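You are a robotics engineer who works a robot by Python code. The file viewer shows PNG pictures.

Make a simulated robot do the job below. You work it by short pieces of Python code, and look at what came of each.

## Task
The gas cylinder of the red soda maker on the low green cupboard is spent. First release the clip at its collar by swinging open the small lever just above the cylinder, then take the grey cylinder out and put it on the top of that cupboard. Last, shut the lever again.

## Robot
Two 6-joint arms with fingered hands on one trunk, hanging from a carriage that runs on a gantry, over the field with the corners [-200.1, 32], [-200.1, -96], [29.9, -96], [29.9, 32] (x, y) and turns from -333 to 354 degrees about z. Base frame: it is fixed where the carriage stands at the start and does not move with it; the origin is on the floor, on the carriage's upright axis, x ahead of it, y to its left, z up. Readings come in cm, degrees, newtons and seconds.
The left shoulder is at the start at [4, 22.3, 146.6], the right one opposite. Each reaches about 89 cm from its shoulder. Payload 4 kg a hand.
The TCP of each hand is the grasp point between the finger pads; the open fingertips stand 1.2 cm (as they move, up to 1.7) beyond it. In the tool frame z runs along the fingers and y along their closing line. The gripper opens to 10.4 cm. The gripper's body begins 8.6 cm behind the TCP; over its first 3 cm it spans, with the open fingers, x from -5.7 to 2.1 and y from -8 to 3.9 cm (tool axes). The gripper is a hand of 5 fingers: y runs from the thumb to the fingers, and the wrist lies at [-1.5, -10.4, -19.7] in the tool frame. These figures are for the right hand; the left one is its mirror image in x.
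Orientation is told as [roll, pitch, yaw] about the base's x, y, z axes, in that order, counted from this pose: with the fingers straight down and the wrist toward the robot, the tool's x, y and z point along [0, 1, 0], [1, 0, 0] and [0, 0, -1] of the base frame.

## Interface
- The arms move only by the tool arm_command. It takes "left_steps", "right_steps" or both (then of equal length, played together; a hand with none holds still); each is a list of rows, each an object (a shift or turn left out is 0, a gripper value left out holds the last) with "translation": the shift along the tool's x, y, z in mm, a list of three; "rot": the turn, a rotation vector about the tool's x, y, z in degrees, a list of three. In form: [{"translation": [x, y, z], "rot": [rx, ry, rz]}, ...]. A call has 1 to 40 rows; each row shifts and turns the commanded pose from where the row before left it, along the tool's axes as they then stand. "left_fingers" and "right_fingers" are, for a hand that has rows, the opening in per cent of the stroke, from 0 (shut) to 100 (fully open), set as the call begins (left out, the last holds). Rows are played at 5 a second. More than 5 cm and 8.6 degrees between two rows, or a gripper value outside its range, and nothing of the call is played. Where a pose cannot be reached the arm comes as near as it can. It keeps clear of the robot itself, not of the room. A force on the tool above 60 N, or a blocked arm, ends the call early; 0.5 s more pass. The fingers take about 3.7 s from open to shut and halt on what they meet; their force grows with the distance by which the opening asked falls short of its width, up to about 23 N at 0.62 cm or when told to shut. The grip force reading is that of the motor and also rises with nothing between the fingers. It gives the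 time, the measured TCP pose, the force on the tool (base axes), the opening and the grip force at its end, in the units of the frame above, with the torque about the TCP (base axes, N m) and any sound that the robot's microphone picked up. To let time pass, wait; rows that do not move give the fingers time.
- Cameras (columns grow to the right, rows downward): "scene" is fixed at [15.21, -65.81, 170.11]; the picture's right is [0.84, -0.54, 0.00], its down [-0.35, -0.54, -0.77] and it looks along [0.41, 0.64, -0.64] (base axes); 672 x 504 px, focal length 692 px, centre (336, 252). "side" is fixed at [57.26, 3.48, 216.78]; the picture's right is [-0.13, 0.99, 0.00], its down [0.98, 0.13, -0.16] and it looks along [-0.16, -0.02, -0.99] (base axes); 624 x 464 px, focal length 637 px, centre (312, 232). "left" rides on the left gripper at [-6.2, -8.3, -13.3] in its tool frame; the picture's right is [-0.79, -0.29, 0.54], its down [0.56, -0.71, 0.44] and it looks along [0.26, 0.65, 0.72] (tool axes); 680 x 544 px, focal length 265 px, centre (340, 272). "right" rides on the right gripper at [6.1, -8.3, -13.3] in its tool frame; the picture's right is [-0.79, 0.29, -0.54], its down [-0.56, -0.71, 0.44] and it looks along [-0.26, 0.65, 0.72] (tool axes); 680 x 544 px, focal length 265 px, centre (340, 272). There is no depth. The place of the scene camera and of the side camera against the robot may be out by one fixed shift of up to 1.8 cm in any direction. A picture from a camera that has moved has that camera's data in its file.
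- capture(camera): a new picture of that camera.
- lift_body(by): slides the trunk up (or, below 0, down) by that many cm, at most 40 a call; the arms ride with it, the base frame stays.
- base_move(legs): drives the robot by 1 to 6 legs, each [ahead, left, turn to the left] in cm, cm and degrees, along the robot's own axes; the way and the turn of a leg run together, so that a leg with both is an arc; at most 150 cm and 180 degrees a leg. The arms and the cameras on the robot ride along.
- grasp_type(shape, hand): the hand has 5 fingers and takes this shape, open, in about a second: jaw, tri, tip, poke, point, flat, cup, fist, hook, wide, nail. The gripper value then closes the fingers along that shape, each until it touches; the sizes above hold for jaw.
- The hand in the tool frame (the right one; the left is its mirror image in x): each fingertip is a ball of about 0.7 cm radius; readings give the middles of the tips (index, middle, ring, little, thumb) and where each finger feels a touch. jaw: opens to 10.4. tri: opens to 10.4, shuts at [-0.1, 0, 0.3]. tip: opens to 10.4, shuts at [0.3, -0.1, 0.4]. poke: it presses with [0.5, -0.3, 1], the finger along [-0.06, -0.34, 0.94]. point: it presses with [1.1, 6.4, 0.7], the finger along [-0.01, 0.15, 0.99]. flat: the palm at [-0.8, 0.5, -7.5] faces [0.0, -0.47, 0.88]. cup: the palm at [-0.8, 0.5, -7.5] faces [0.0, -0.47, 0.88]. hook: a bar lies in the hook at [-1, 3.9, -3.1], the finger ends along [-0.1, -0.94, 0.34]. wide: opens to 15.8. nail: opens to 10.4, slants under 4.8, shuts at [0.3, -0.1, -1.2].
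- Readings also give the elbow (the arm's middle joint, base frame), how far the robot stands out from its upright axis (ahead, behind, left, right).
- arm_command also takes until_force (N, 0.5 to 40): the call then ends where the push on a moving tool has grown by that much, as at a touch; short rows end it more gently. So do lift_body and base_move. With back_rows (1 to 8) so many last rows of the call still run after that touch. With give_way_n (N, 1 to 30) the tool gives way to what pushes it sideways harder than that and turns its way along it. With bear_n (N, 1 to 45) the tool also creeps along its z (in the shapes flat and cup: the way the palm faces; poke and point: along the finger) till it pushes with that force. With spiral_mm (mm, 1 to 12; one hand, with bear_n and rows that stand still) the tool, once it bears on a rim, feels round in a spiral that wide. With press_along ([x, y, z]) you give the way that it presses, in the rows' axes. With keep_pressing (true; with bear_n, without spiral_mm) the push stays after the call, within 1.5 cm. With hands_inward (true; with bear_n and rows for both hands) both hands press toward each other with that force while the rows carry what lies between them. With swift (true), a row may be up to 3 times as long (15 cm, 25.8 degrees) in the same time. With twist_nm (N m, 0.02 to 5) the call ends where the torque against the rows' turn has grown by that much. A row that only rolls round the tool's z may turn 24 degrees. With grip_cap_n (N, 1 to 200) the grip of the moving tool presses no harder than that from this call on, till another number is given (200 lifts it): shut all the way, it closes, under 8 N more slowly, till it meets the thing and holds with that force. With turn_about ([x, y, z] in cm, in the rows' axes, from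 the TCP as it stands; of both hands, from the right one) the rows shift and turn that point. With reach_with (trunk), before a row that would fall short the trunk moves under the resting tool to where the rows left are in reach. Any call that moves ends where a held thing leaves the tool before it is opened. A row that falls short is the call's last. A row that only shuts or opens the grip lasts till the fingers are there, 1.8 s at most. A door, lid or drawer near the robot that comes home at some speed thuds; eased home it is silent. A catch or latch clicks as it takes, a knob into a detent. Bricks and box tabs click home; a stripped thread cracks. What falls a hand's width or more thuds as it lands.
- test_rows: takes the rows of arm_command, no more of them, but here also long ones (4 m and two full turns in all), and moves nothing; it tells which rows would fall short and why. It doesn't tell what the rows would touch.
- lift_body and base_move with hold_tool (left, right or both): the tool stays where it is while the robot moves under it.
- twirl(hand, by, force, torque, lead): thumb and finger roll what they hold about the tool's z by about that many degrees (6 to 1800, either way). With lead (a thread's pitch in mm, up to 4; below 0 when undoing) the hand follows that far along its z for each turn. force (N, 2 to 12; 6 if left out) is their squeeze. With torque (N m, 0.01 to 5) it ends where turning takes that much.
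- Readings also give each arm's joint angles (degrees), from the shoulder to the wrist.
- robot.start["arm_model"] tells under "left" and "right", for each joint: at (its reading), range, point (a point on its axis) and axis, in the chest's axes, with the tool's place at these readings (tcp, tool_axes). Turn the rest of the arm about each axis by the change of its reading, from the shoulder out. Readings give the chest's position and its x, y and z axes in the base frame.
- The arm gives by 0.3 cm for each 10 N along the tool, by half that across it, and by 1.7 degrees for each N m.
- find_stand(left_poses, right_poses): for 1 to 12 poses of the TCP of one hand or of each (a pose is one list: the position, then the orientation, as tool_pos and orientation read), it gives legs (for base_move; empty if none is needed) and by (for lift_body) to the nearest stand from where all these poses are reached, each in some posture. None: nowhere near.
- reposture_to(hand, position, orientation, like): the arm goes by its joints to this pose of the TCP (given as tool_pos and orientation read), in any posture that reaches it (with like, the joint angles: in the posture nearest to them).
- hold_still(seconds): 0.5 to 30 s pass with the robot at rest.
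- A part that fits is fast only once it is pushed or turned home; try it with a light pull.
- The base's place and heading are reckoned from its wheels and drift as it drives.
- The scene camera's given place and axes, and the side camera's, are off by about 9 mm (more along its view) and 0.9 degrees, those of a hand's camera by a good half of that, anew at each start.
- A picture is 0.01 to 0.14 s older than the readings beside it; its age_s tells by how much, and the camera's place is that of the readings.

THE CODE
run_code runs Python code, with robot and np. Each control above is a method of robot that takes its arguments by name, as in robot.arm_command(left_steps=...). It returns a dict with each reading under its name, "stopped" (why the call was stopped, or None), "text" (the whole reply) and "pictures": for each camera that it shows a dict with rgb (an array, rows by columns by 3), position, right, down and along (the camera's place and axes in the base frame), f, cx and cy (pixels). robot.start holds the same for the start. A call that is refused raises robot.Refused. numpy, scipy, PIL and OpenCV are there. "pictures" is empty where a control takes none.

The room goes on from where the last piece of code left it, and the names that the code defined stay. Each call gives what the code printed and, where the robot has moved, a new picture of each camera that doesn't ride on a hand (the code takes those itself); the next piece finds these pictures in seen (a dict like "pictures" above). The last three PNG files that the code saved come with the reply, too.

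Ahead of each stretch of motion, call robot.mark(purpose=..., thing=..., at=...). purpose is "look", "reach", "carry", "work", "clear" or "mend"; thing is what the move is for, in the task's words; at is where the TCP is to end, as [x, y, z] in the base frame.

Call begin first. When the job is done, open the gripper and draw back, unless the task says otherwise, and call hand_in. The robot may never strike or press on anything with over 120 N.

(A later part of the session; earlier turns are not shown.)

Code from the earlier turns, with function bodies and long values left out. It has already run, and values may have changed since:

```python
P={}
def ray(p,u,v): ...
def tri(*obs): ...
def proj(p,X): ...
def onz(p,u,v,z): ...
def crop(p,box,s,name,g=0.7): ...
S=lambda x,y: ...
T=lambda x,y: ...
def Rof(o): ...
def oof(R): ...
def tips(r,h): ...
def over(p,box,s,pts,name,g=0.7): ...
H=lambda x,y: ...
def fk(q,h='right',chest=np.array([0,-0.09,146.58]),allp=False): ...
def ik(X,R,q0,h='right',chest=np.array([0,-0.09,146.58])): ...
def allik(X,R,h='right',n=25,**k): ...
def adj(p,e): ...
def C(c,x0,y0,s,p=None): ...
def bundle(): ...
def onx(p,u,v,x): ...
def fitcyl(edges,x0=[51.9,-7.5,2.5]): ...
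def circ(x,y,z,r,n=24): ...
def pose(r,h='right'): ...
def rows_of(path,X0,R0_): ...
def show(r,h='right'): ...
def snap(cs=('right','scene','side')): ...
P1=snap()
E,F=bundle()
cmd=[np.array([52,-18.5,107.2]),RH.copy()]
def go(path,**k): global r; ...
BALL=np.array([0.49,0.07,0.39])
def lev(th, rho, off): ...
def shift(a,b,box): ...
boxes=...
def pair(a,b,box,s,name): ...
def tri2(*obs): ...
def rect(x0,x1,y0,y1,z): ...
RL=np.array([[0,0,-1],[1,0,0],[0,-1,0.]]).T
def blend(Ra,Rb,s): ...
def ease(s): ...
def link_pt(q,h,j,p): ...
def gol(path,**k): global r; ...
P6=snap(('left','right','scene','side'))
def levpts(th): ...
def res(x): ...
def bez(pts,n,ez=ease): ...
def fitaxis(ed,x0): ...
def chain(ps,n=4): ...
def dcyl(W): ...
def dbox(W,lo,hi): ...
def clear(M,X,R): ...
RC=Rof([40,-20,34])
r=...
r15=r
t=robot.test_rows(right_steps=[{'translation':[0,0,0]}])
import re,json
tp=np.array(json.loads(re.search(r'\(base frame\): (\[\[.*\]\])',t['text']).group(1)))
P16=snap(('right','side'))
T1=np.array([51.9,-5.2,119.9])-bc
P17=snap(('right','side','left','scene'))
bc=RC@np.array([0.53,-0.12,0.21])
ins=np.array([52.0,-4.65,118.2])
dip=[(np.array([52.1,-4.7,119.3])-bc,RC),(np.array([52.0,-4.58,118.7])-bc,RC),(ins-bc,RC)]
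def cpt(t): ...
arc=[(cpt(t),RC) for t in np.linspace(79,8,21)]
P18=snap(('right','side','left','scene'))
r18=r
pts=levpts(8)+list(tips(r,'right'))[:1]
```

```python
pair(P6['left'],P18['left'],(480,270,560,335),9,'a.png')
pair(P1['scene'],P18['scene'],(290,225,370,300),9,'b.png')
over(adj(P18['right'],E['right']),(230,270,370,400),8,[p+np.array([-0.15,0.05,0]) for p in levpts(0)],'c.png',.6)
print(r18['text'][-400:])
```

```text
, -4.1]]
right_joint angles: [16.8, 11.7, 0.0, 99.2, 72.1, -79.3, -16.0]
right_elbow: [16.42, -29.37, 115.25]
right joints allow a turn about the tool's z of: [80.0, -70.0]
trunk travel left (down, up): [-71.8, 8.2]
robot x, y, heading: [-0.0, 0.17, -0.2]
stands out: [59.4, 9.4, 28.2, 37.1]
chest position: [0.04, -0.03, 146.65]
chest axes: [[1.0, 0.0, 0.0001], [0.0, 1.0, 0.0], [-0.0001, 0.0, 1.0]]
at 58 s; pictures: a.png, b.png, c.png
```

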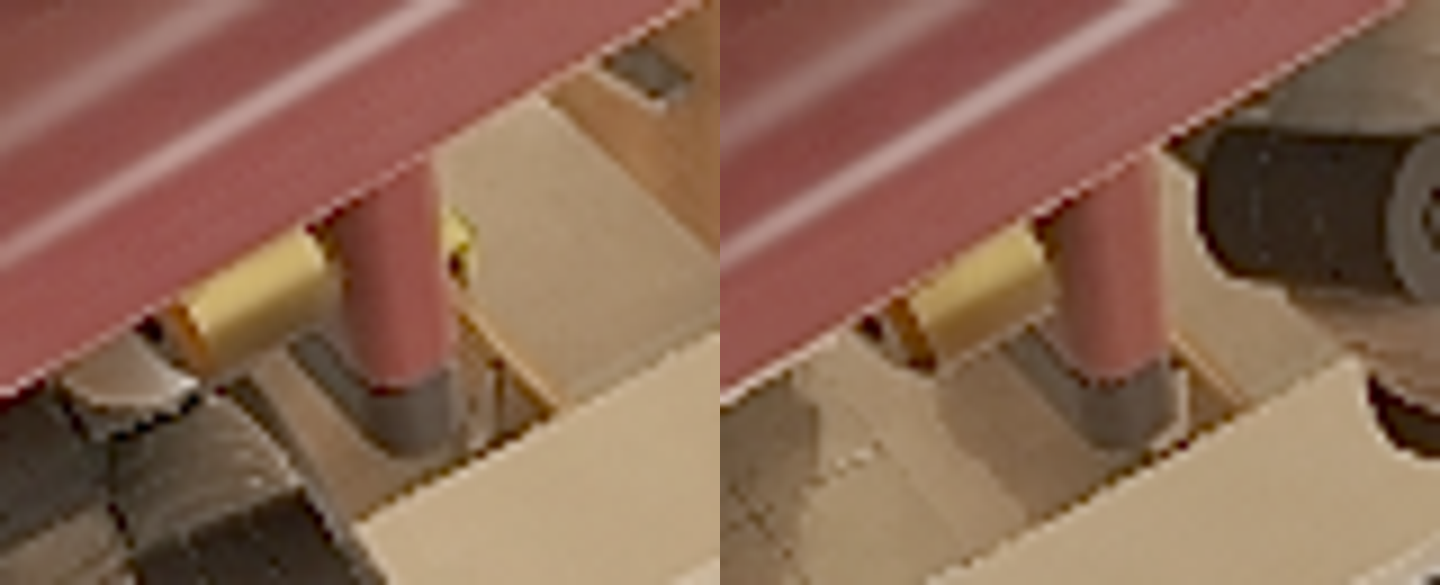

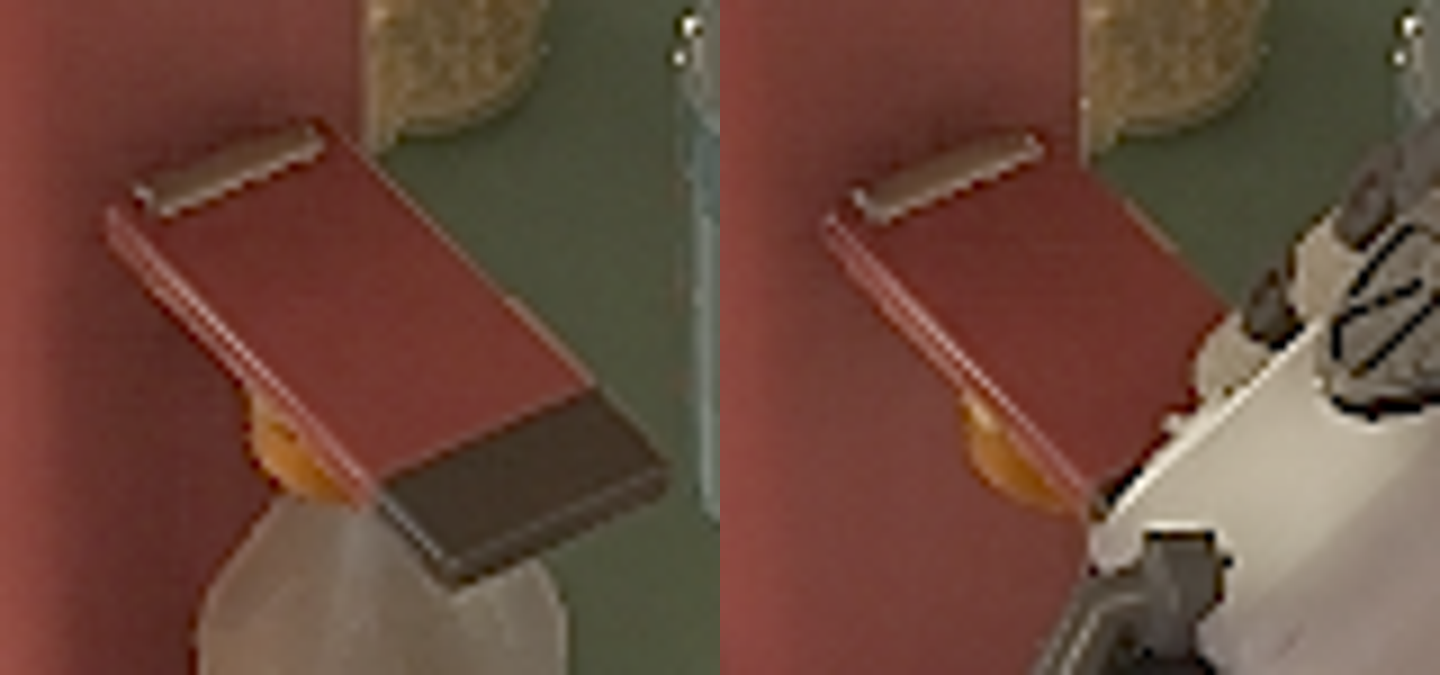

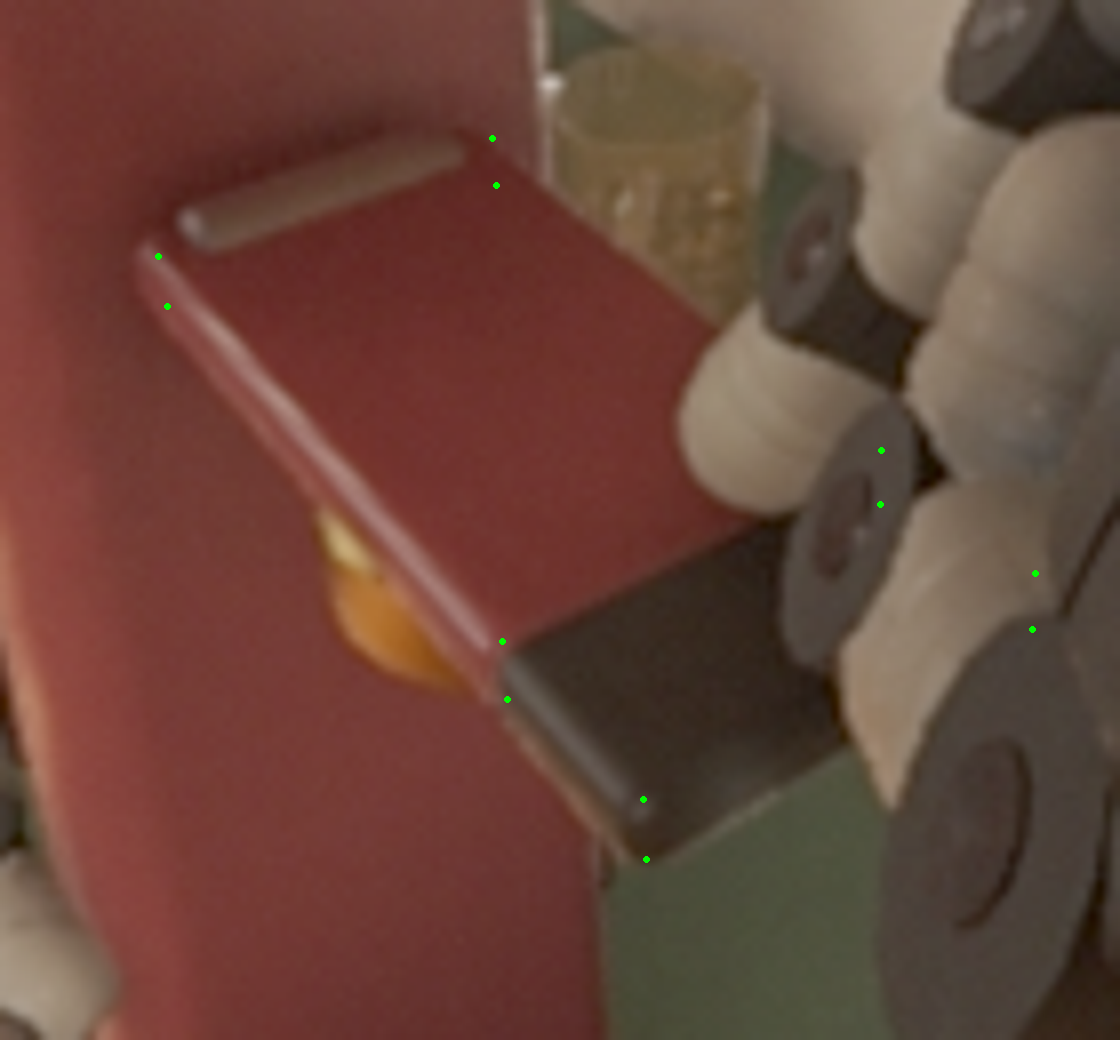

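```python
X=cmd[0].copy()
path=[(X+np.array([0,0,-d]),RC) for d in (0.35,0.6,0.8,0.95,1.1,1.25,1.4,1.55,1.7)]
path+=[(path[-1][0]+np.array([0,-0.2,1.0]),RC),(path[-1][0]+np.array([0,-0.6,2.5]),RC)]
robot.mark(purpose='work',thing='small lever above the cylinder',at=(X+[0,0,-1.0]).tolist())
go(path,until_force=7,back_rows=2)
print(r['text'][-500:],r['left_force'])
P19=snap(('right','side','left','scene'));r19=r
pair(P6['left'],P19['left'],(480,270,560,335),9,'a.png')
crop(P19['right'],(150,200,550,544),3,'b.png',.6)
```

```text
stopped: None | t 60.2
  tool_pos [52.61, -12.75, 113.25]
  orientation [40.0, -20.1, 34.1]
  force [-1.2, 0.3, -0.5]
  wrist_torque [0.0, -0.02, 0.04]
  finger_gap 0.04
  gripper_force 0.1
  fingertips [[0.52, -0.17, 0.14], [-1.02, -0.38, -4.76], [-2.58, -0.71, -5.55], [-4.16, -1.02, -6.11], [0.57, -0.33, -4.1]]
  joint angles [17.4, 13.0, 0.0, 101.5, 72.8, -80.1, -13.2]
  chest [0.04, -0.03, 146.65] left [52.15, -2.25, 99.4]
   left_touch [[-0.92, 3.21, 0.41], [1.05, 3.18, 0.34], [2.87, 3.13, -0.05], [5.03, 3.09, -1.29], [-0.03, -3.85, 0.25]]
   right joints allow a turn about the tool's z of [90.0, -70.0]
   a touch in row 6; it went on from row 10 
[-2.58, -0.71, -5.55], [-4.16, -1.02, -6.11], [0.57, -0.33, -4.1]]
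right_joint angles: [17.4, 13.0, 0.0, 101.5, 72.8, -80.1, -13.2]
right_elbow: [16.81, -29.96, 115.42]
right joints allow a turn about the tool's z of: [90.0, -70.0]
a touch in row 6; it went on from row 10
trunk travel left (down, up): [-71.8, 8.2]
robot x, y, heading: [-0.0, 0.17, -0.2]
stands out: [59.4, 9.4, 28.3, 37.5]
chest position: [0.04, -0.03, 146.65]
chest axes: [[1.0, 0.0, 0.0001], [0.0, 1.0, 0.0], [-0.0001, 0.0, 1.0]] [-0.8, 1.2, 1.0]
at 60 s; pictures: scene, side, a.png, b.png
```

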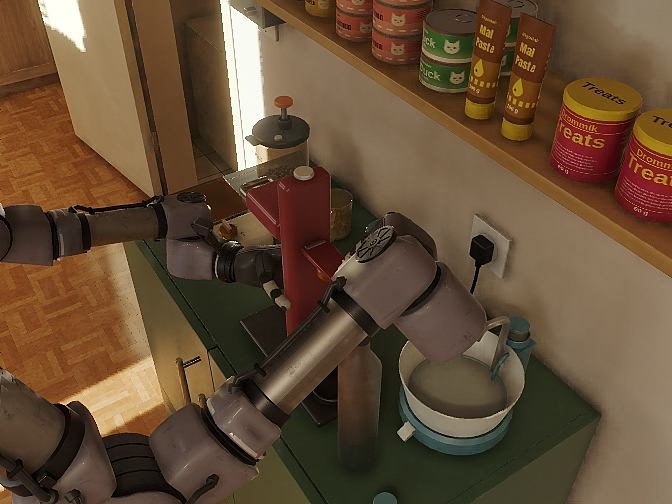

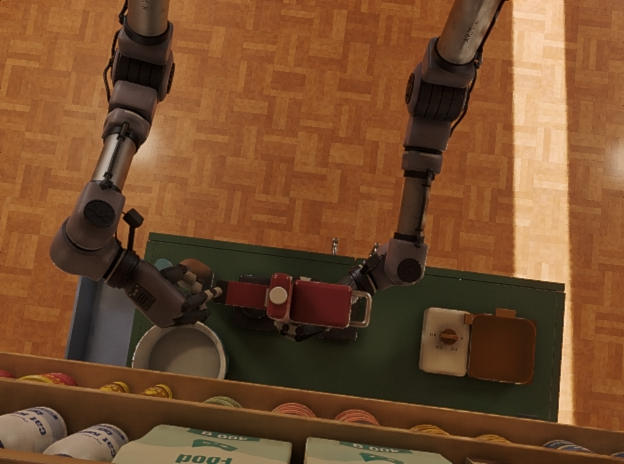

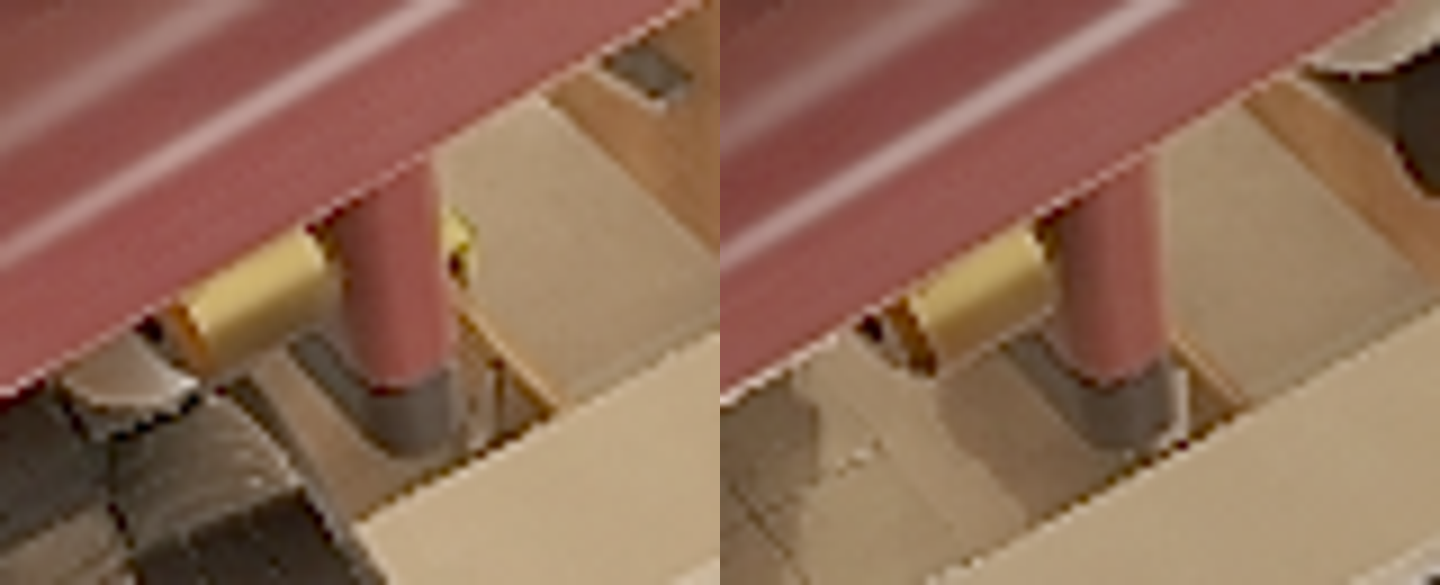

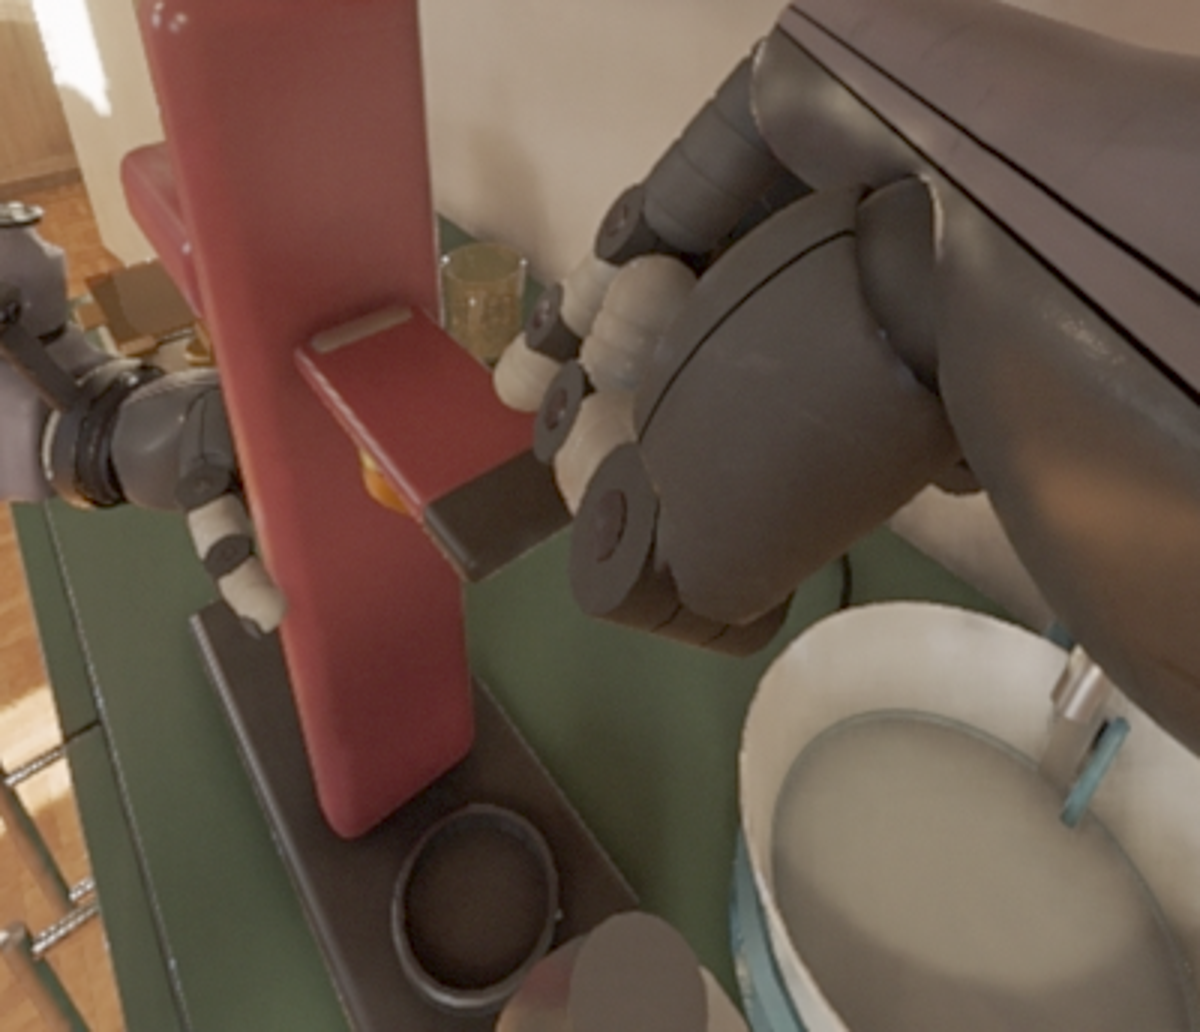

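```python
cmd[:]=[pose(r)[0],RC]
rp=[(p,RC) for p in bez([cmd[0],(51.5,-15,120),(46,-23,123)],8)]
lc0=[np.array([52.0,-2.3,99.1]),RL]
lp1=[(lc0[0]+np.array([0,0,0.1]),RL)]*8
lp2=[(p,RL) for p in bez([lp1[-1][0],(52,8,99.3),(50,14,99.5),(43,18,100)],10)]
t=robot.test_rows(left_steps=rows_of(lp1+lp2,*lc0),right_steps=rows_of(rp+[rp[-1]]*10,*cmd));print(t['text'])
assert t['text'].startswith('every')
robot.mark(purpose='clear',thing='small lever above the cylinder',at=rp[-1][0].tolist())
r=robot.arm_command(left_steps=rows_of(lp1,*lc0),right_steps=rows_of(rp,*cmd),left_fingers=100)
show(r,'left');show(r)
if not r['stopped'] and r['left_finger_gap']>8.8:
    lc=[lp1[-1][0],RL];cmd[:]=[rp[-1][0],RC]
    robot.mark(purpose='clear',thing='red soda maker',at=lp2[-1][0].tolist())
    gol(lp2)
    r=robot.grasp_type(shape='jaw',hand='right');show(r)
P20=snap(('right','side','left','scene'))
pair(P['scene'],P20['scene'],(150,90,560,504),2,'a.png')
pair(P['side'],P20['side'],(120,220,570,420),2,'b.png')
pair(P20['left'],P20['right'],(0,0,680,544),1,'c.png')
for c in boxes:
    for n_,bx in boxes[c].items(): print(c,n_,shift(P1[c],P20[c],bx))
```

```text
every row is in reach
left fingertips at the last pose, as now bent (base frame): [[46.8, 17.6, 101.0], [46.8, 17.6, 99.1], [46.8, 18.0, 97.2], [46.7, 19.3, 95.0], [38.9, 17.7, 100.1]]
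right fingertips at the last pose, as now bent (base frame): [[45.4, -22.8, 123.1], [46.9, -27.0, 125.7], [47.8, -28.5, 125.2], [48.6, -29.9, 124.6], [45.9, -25.7, 126.2]]
stopped: None | t 62.3
  tool_pos [52.12, -2.4, 99.58]
  orientation [-90.3, -0.4, -0.2]
  force [0.4, 0.8, -0.2]
  wrist_torque [0.01, 0.04, -0.01]
  finger_gap 10.25
  gripper_force 0.0
  fingertips [[-1.15, 5.51, 0.42], [1.04, 5.87, 0.46], [3.06, 5.99, -0.01], [5.46, 5.34, -1.76], [0.0, -5.91, 0.23]]
  joint angles [11.2, -4.4, 0.0, 66.3, 95.9, -52.6, -16.1]
  chest [0.03, -0.03, 146.65] left [52.12, -2.4, 99.58]
   left joints allow a turn about the tool's z of [20.0, -60.0]
   right joints allow a turn about the tool's z of [70.0, -70.0]
stopped: None | t 62.3
  tool_pos [45.97, -22.96, 122.95]
  orientation [39.9, -20.0, 34.1]
  force [-0.2, 0.4, 0.3]
  wrist_torque [0.0, -0.01, -0.01]
  finger_gap 0.04
  gripper_force 0.0
  fingertips [[0.52, -0.17, 0.14], [-1.02, -0.38, -4.76], [-2.58, -0.71, -5.55], [-4.16, -1.02, -6.11], [0.57, -0.33, -4.1]]
  joint angles [9.7, 48.4, 0.0, 117.1, 102.1, -65.2, -3.9]
  chest [0.03, -0.03, 146.65] left [52.12, -2.4, 99.58]
   left joints allow a turn about the tool's z of [20.0, -60.0]
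   right joints allow a turn about the tool's z of [70.0, -70.0]
stopped: None | t 64.8
  tool_pos [43.12, 18.04, 100.13]
  orientation [-90.2, -0.3, -0.1]
  force [0.2, -0.1, -0.2]
  wrist_torque [-0.04, 0.02, -0.01]
  finger_gap 10.25
  gripper_force 0.0
  fingertips [[-1.15, 5.51, 0.42], [1.04, 5.87, 0.46], [3.06, 5.99, -0.01], [5.46, 5.34, -1.76], [0.0, -5.91, 0.23]]
  joint angles [-3.5, 22.4, 0.0, 78.5, 122.4, -58.8, -16.9]
  chest [0.03, -0.04, 146.65] left [43.12, 18.04, 100.13]
   left joints allow a turn about the tool's z of [40.0, -120.0]
stopped: None | t 65.7
  tool_pos [46.02, -23.02, 123.08]
  orientation [40.0, -20.0, 34.1]
  force [-0.2, 0.2, 0.3]
  wrist_torque [-0.02, 0.01, 0.01]
  finger_gap 9.53
  gripper_force 0.0
  fingertips [[1.01, 5.41, 0.39], [-1.0, 5.26, 0.53], [-3.03, 5.12, 0.16], [-5.34, 4.72, -1.42], [0.0, -5.7, 0.18]]
  joint angles [9.9, 48.1, 0.0, 117.0, 101.9, -65.4, -3.9]
  chest [0.03, -0.03, 146.65] left [43.15, 18.07, 100.17]
scene button (array([-0.37,  0.32], dtype=float32), 0.94)
scene hinge (array([-0.26,  0.47], dtype=float32), 0.9)
scene baseL (array([-0.05,  0.73], dtype=float32), 0.937)
scene jug None
scene tip (array([16.32, -8.08], dtype=float32), 0.521)
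side button (array([-0.34, -0.64], dtype=float32), 0.987)
side handle (array([-0.27, -0.34], dtype=float32), 0.756)
side baseFL (array([ 6.21, -0.08], dtype=float32), 0.645)
side tip (array([-0.8 , -0.42], dtype=float32), 0.717)
side door (array([-0.05,  0.04], dtype=float32), 0.987)
side baseR (array([-1.21, -0.56], dtype=float32), 0.829)
at 66 s; pictures: scene, side, a.png, b.png, c.png
```

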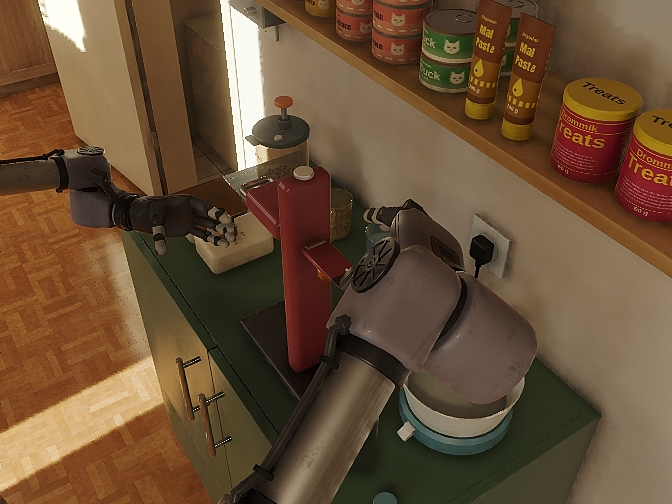

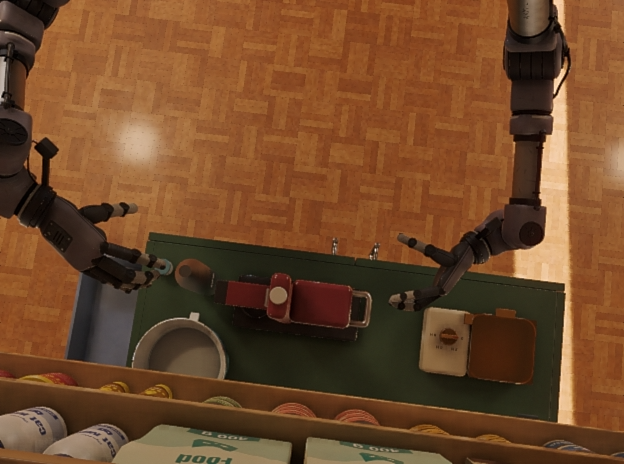

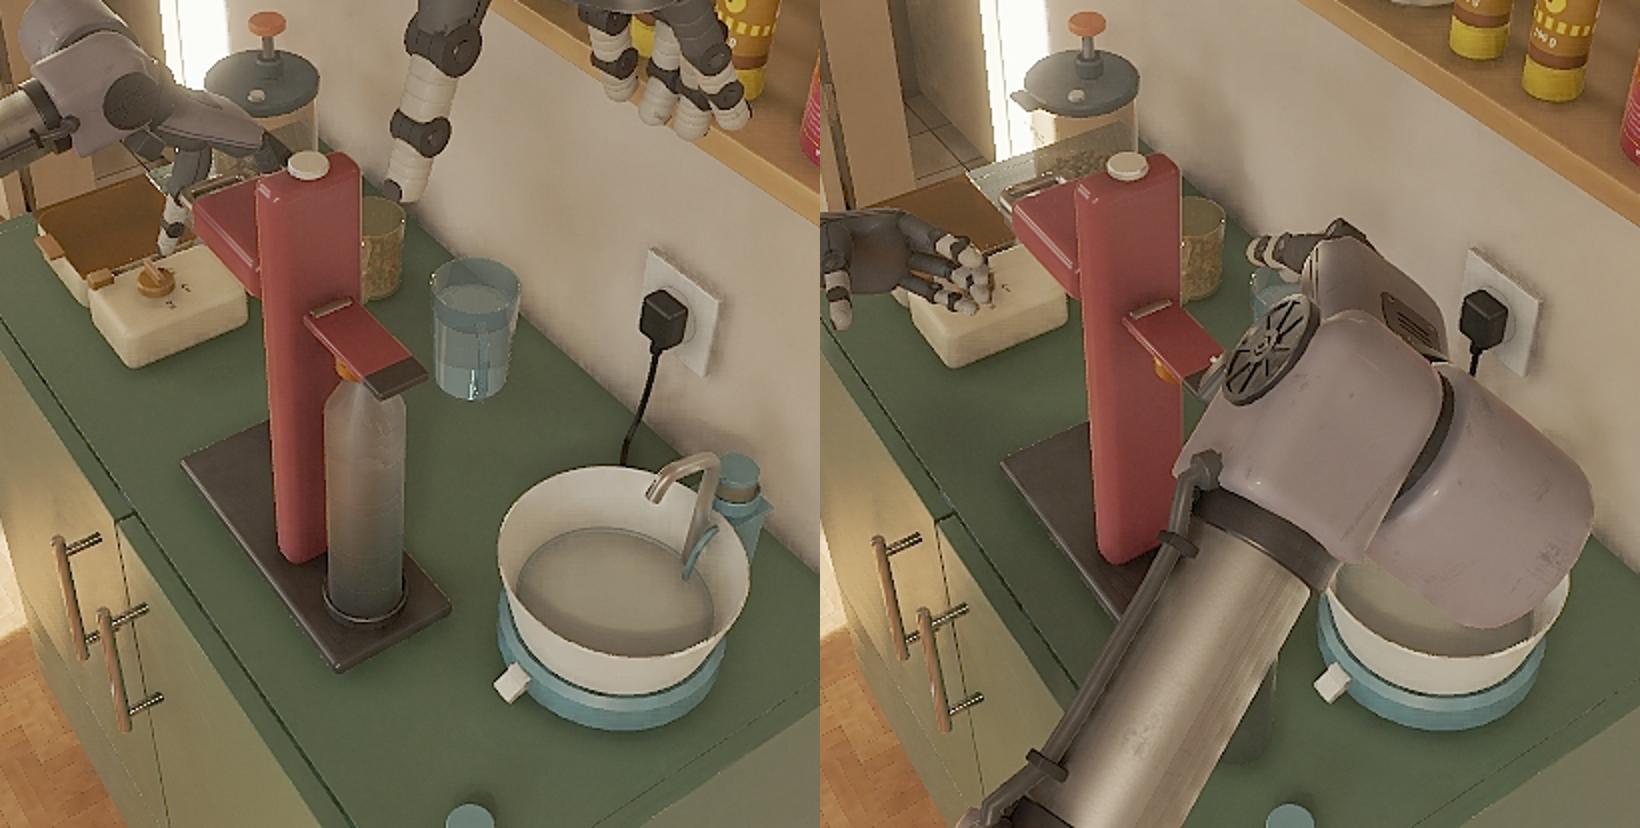

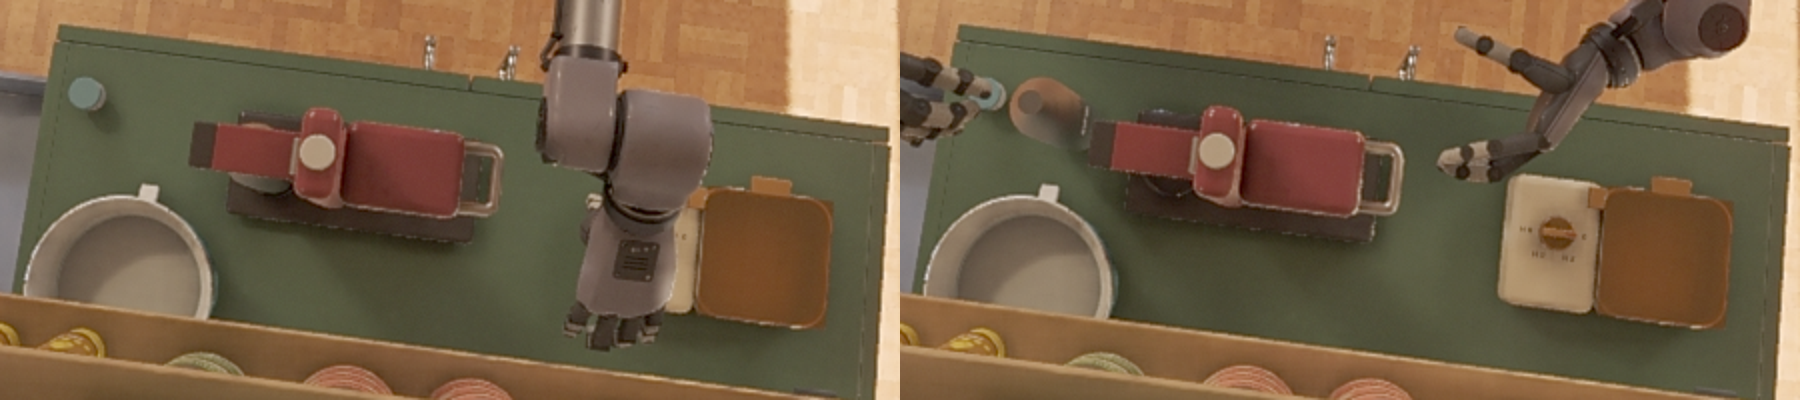

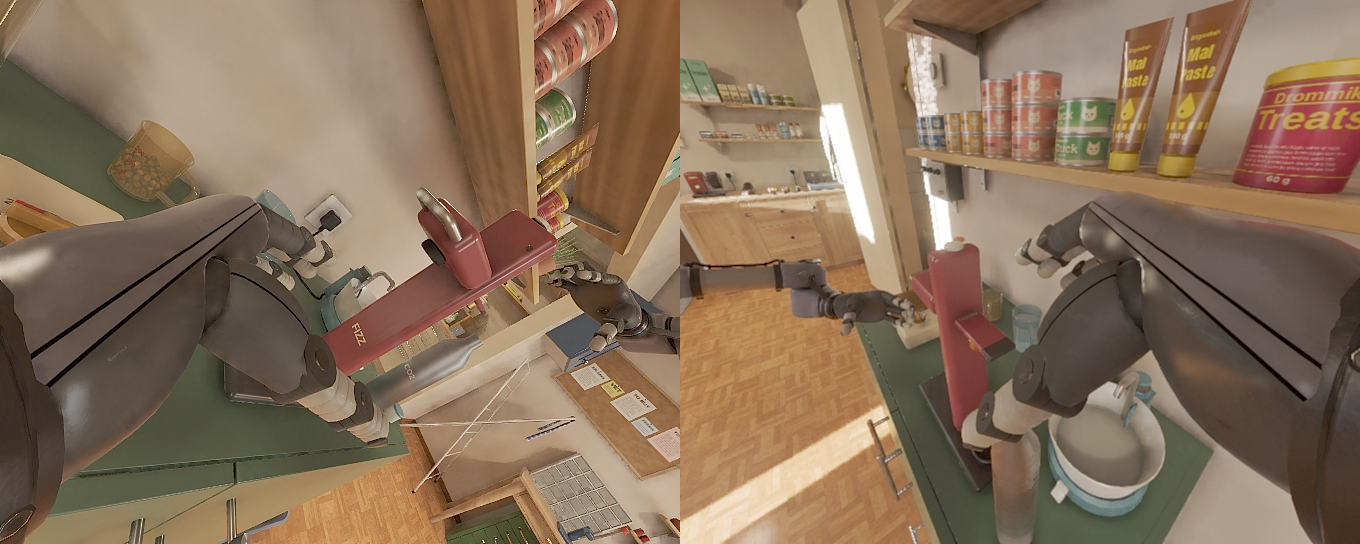

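Request:
hand_in()

```text
Handed in.
```

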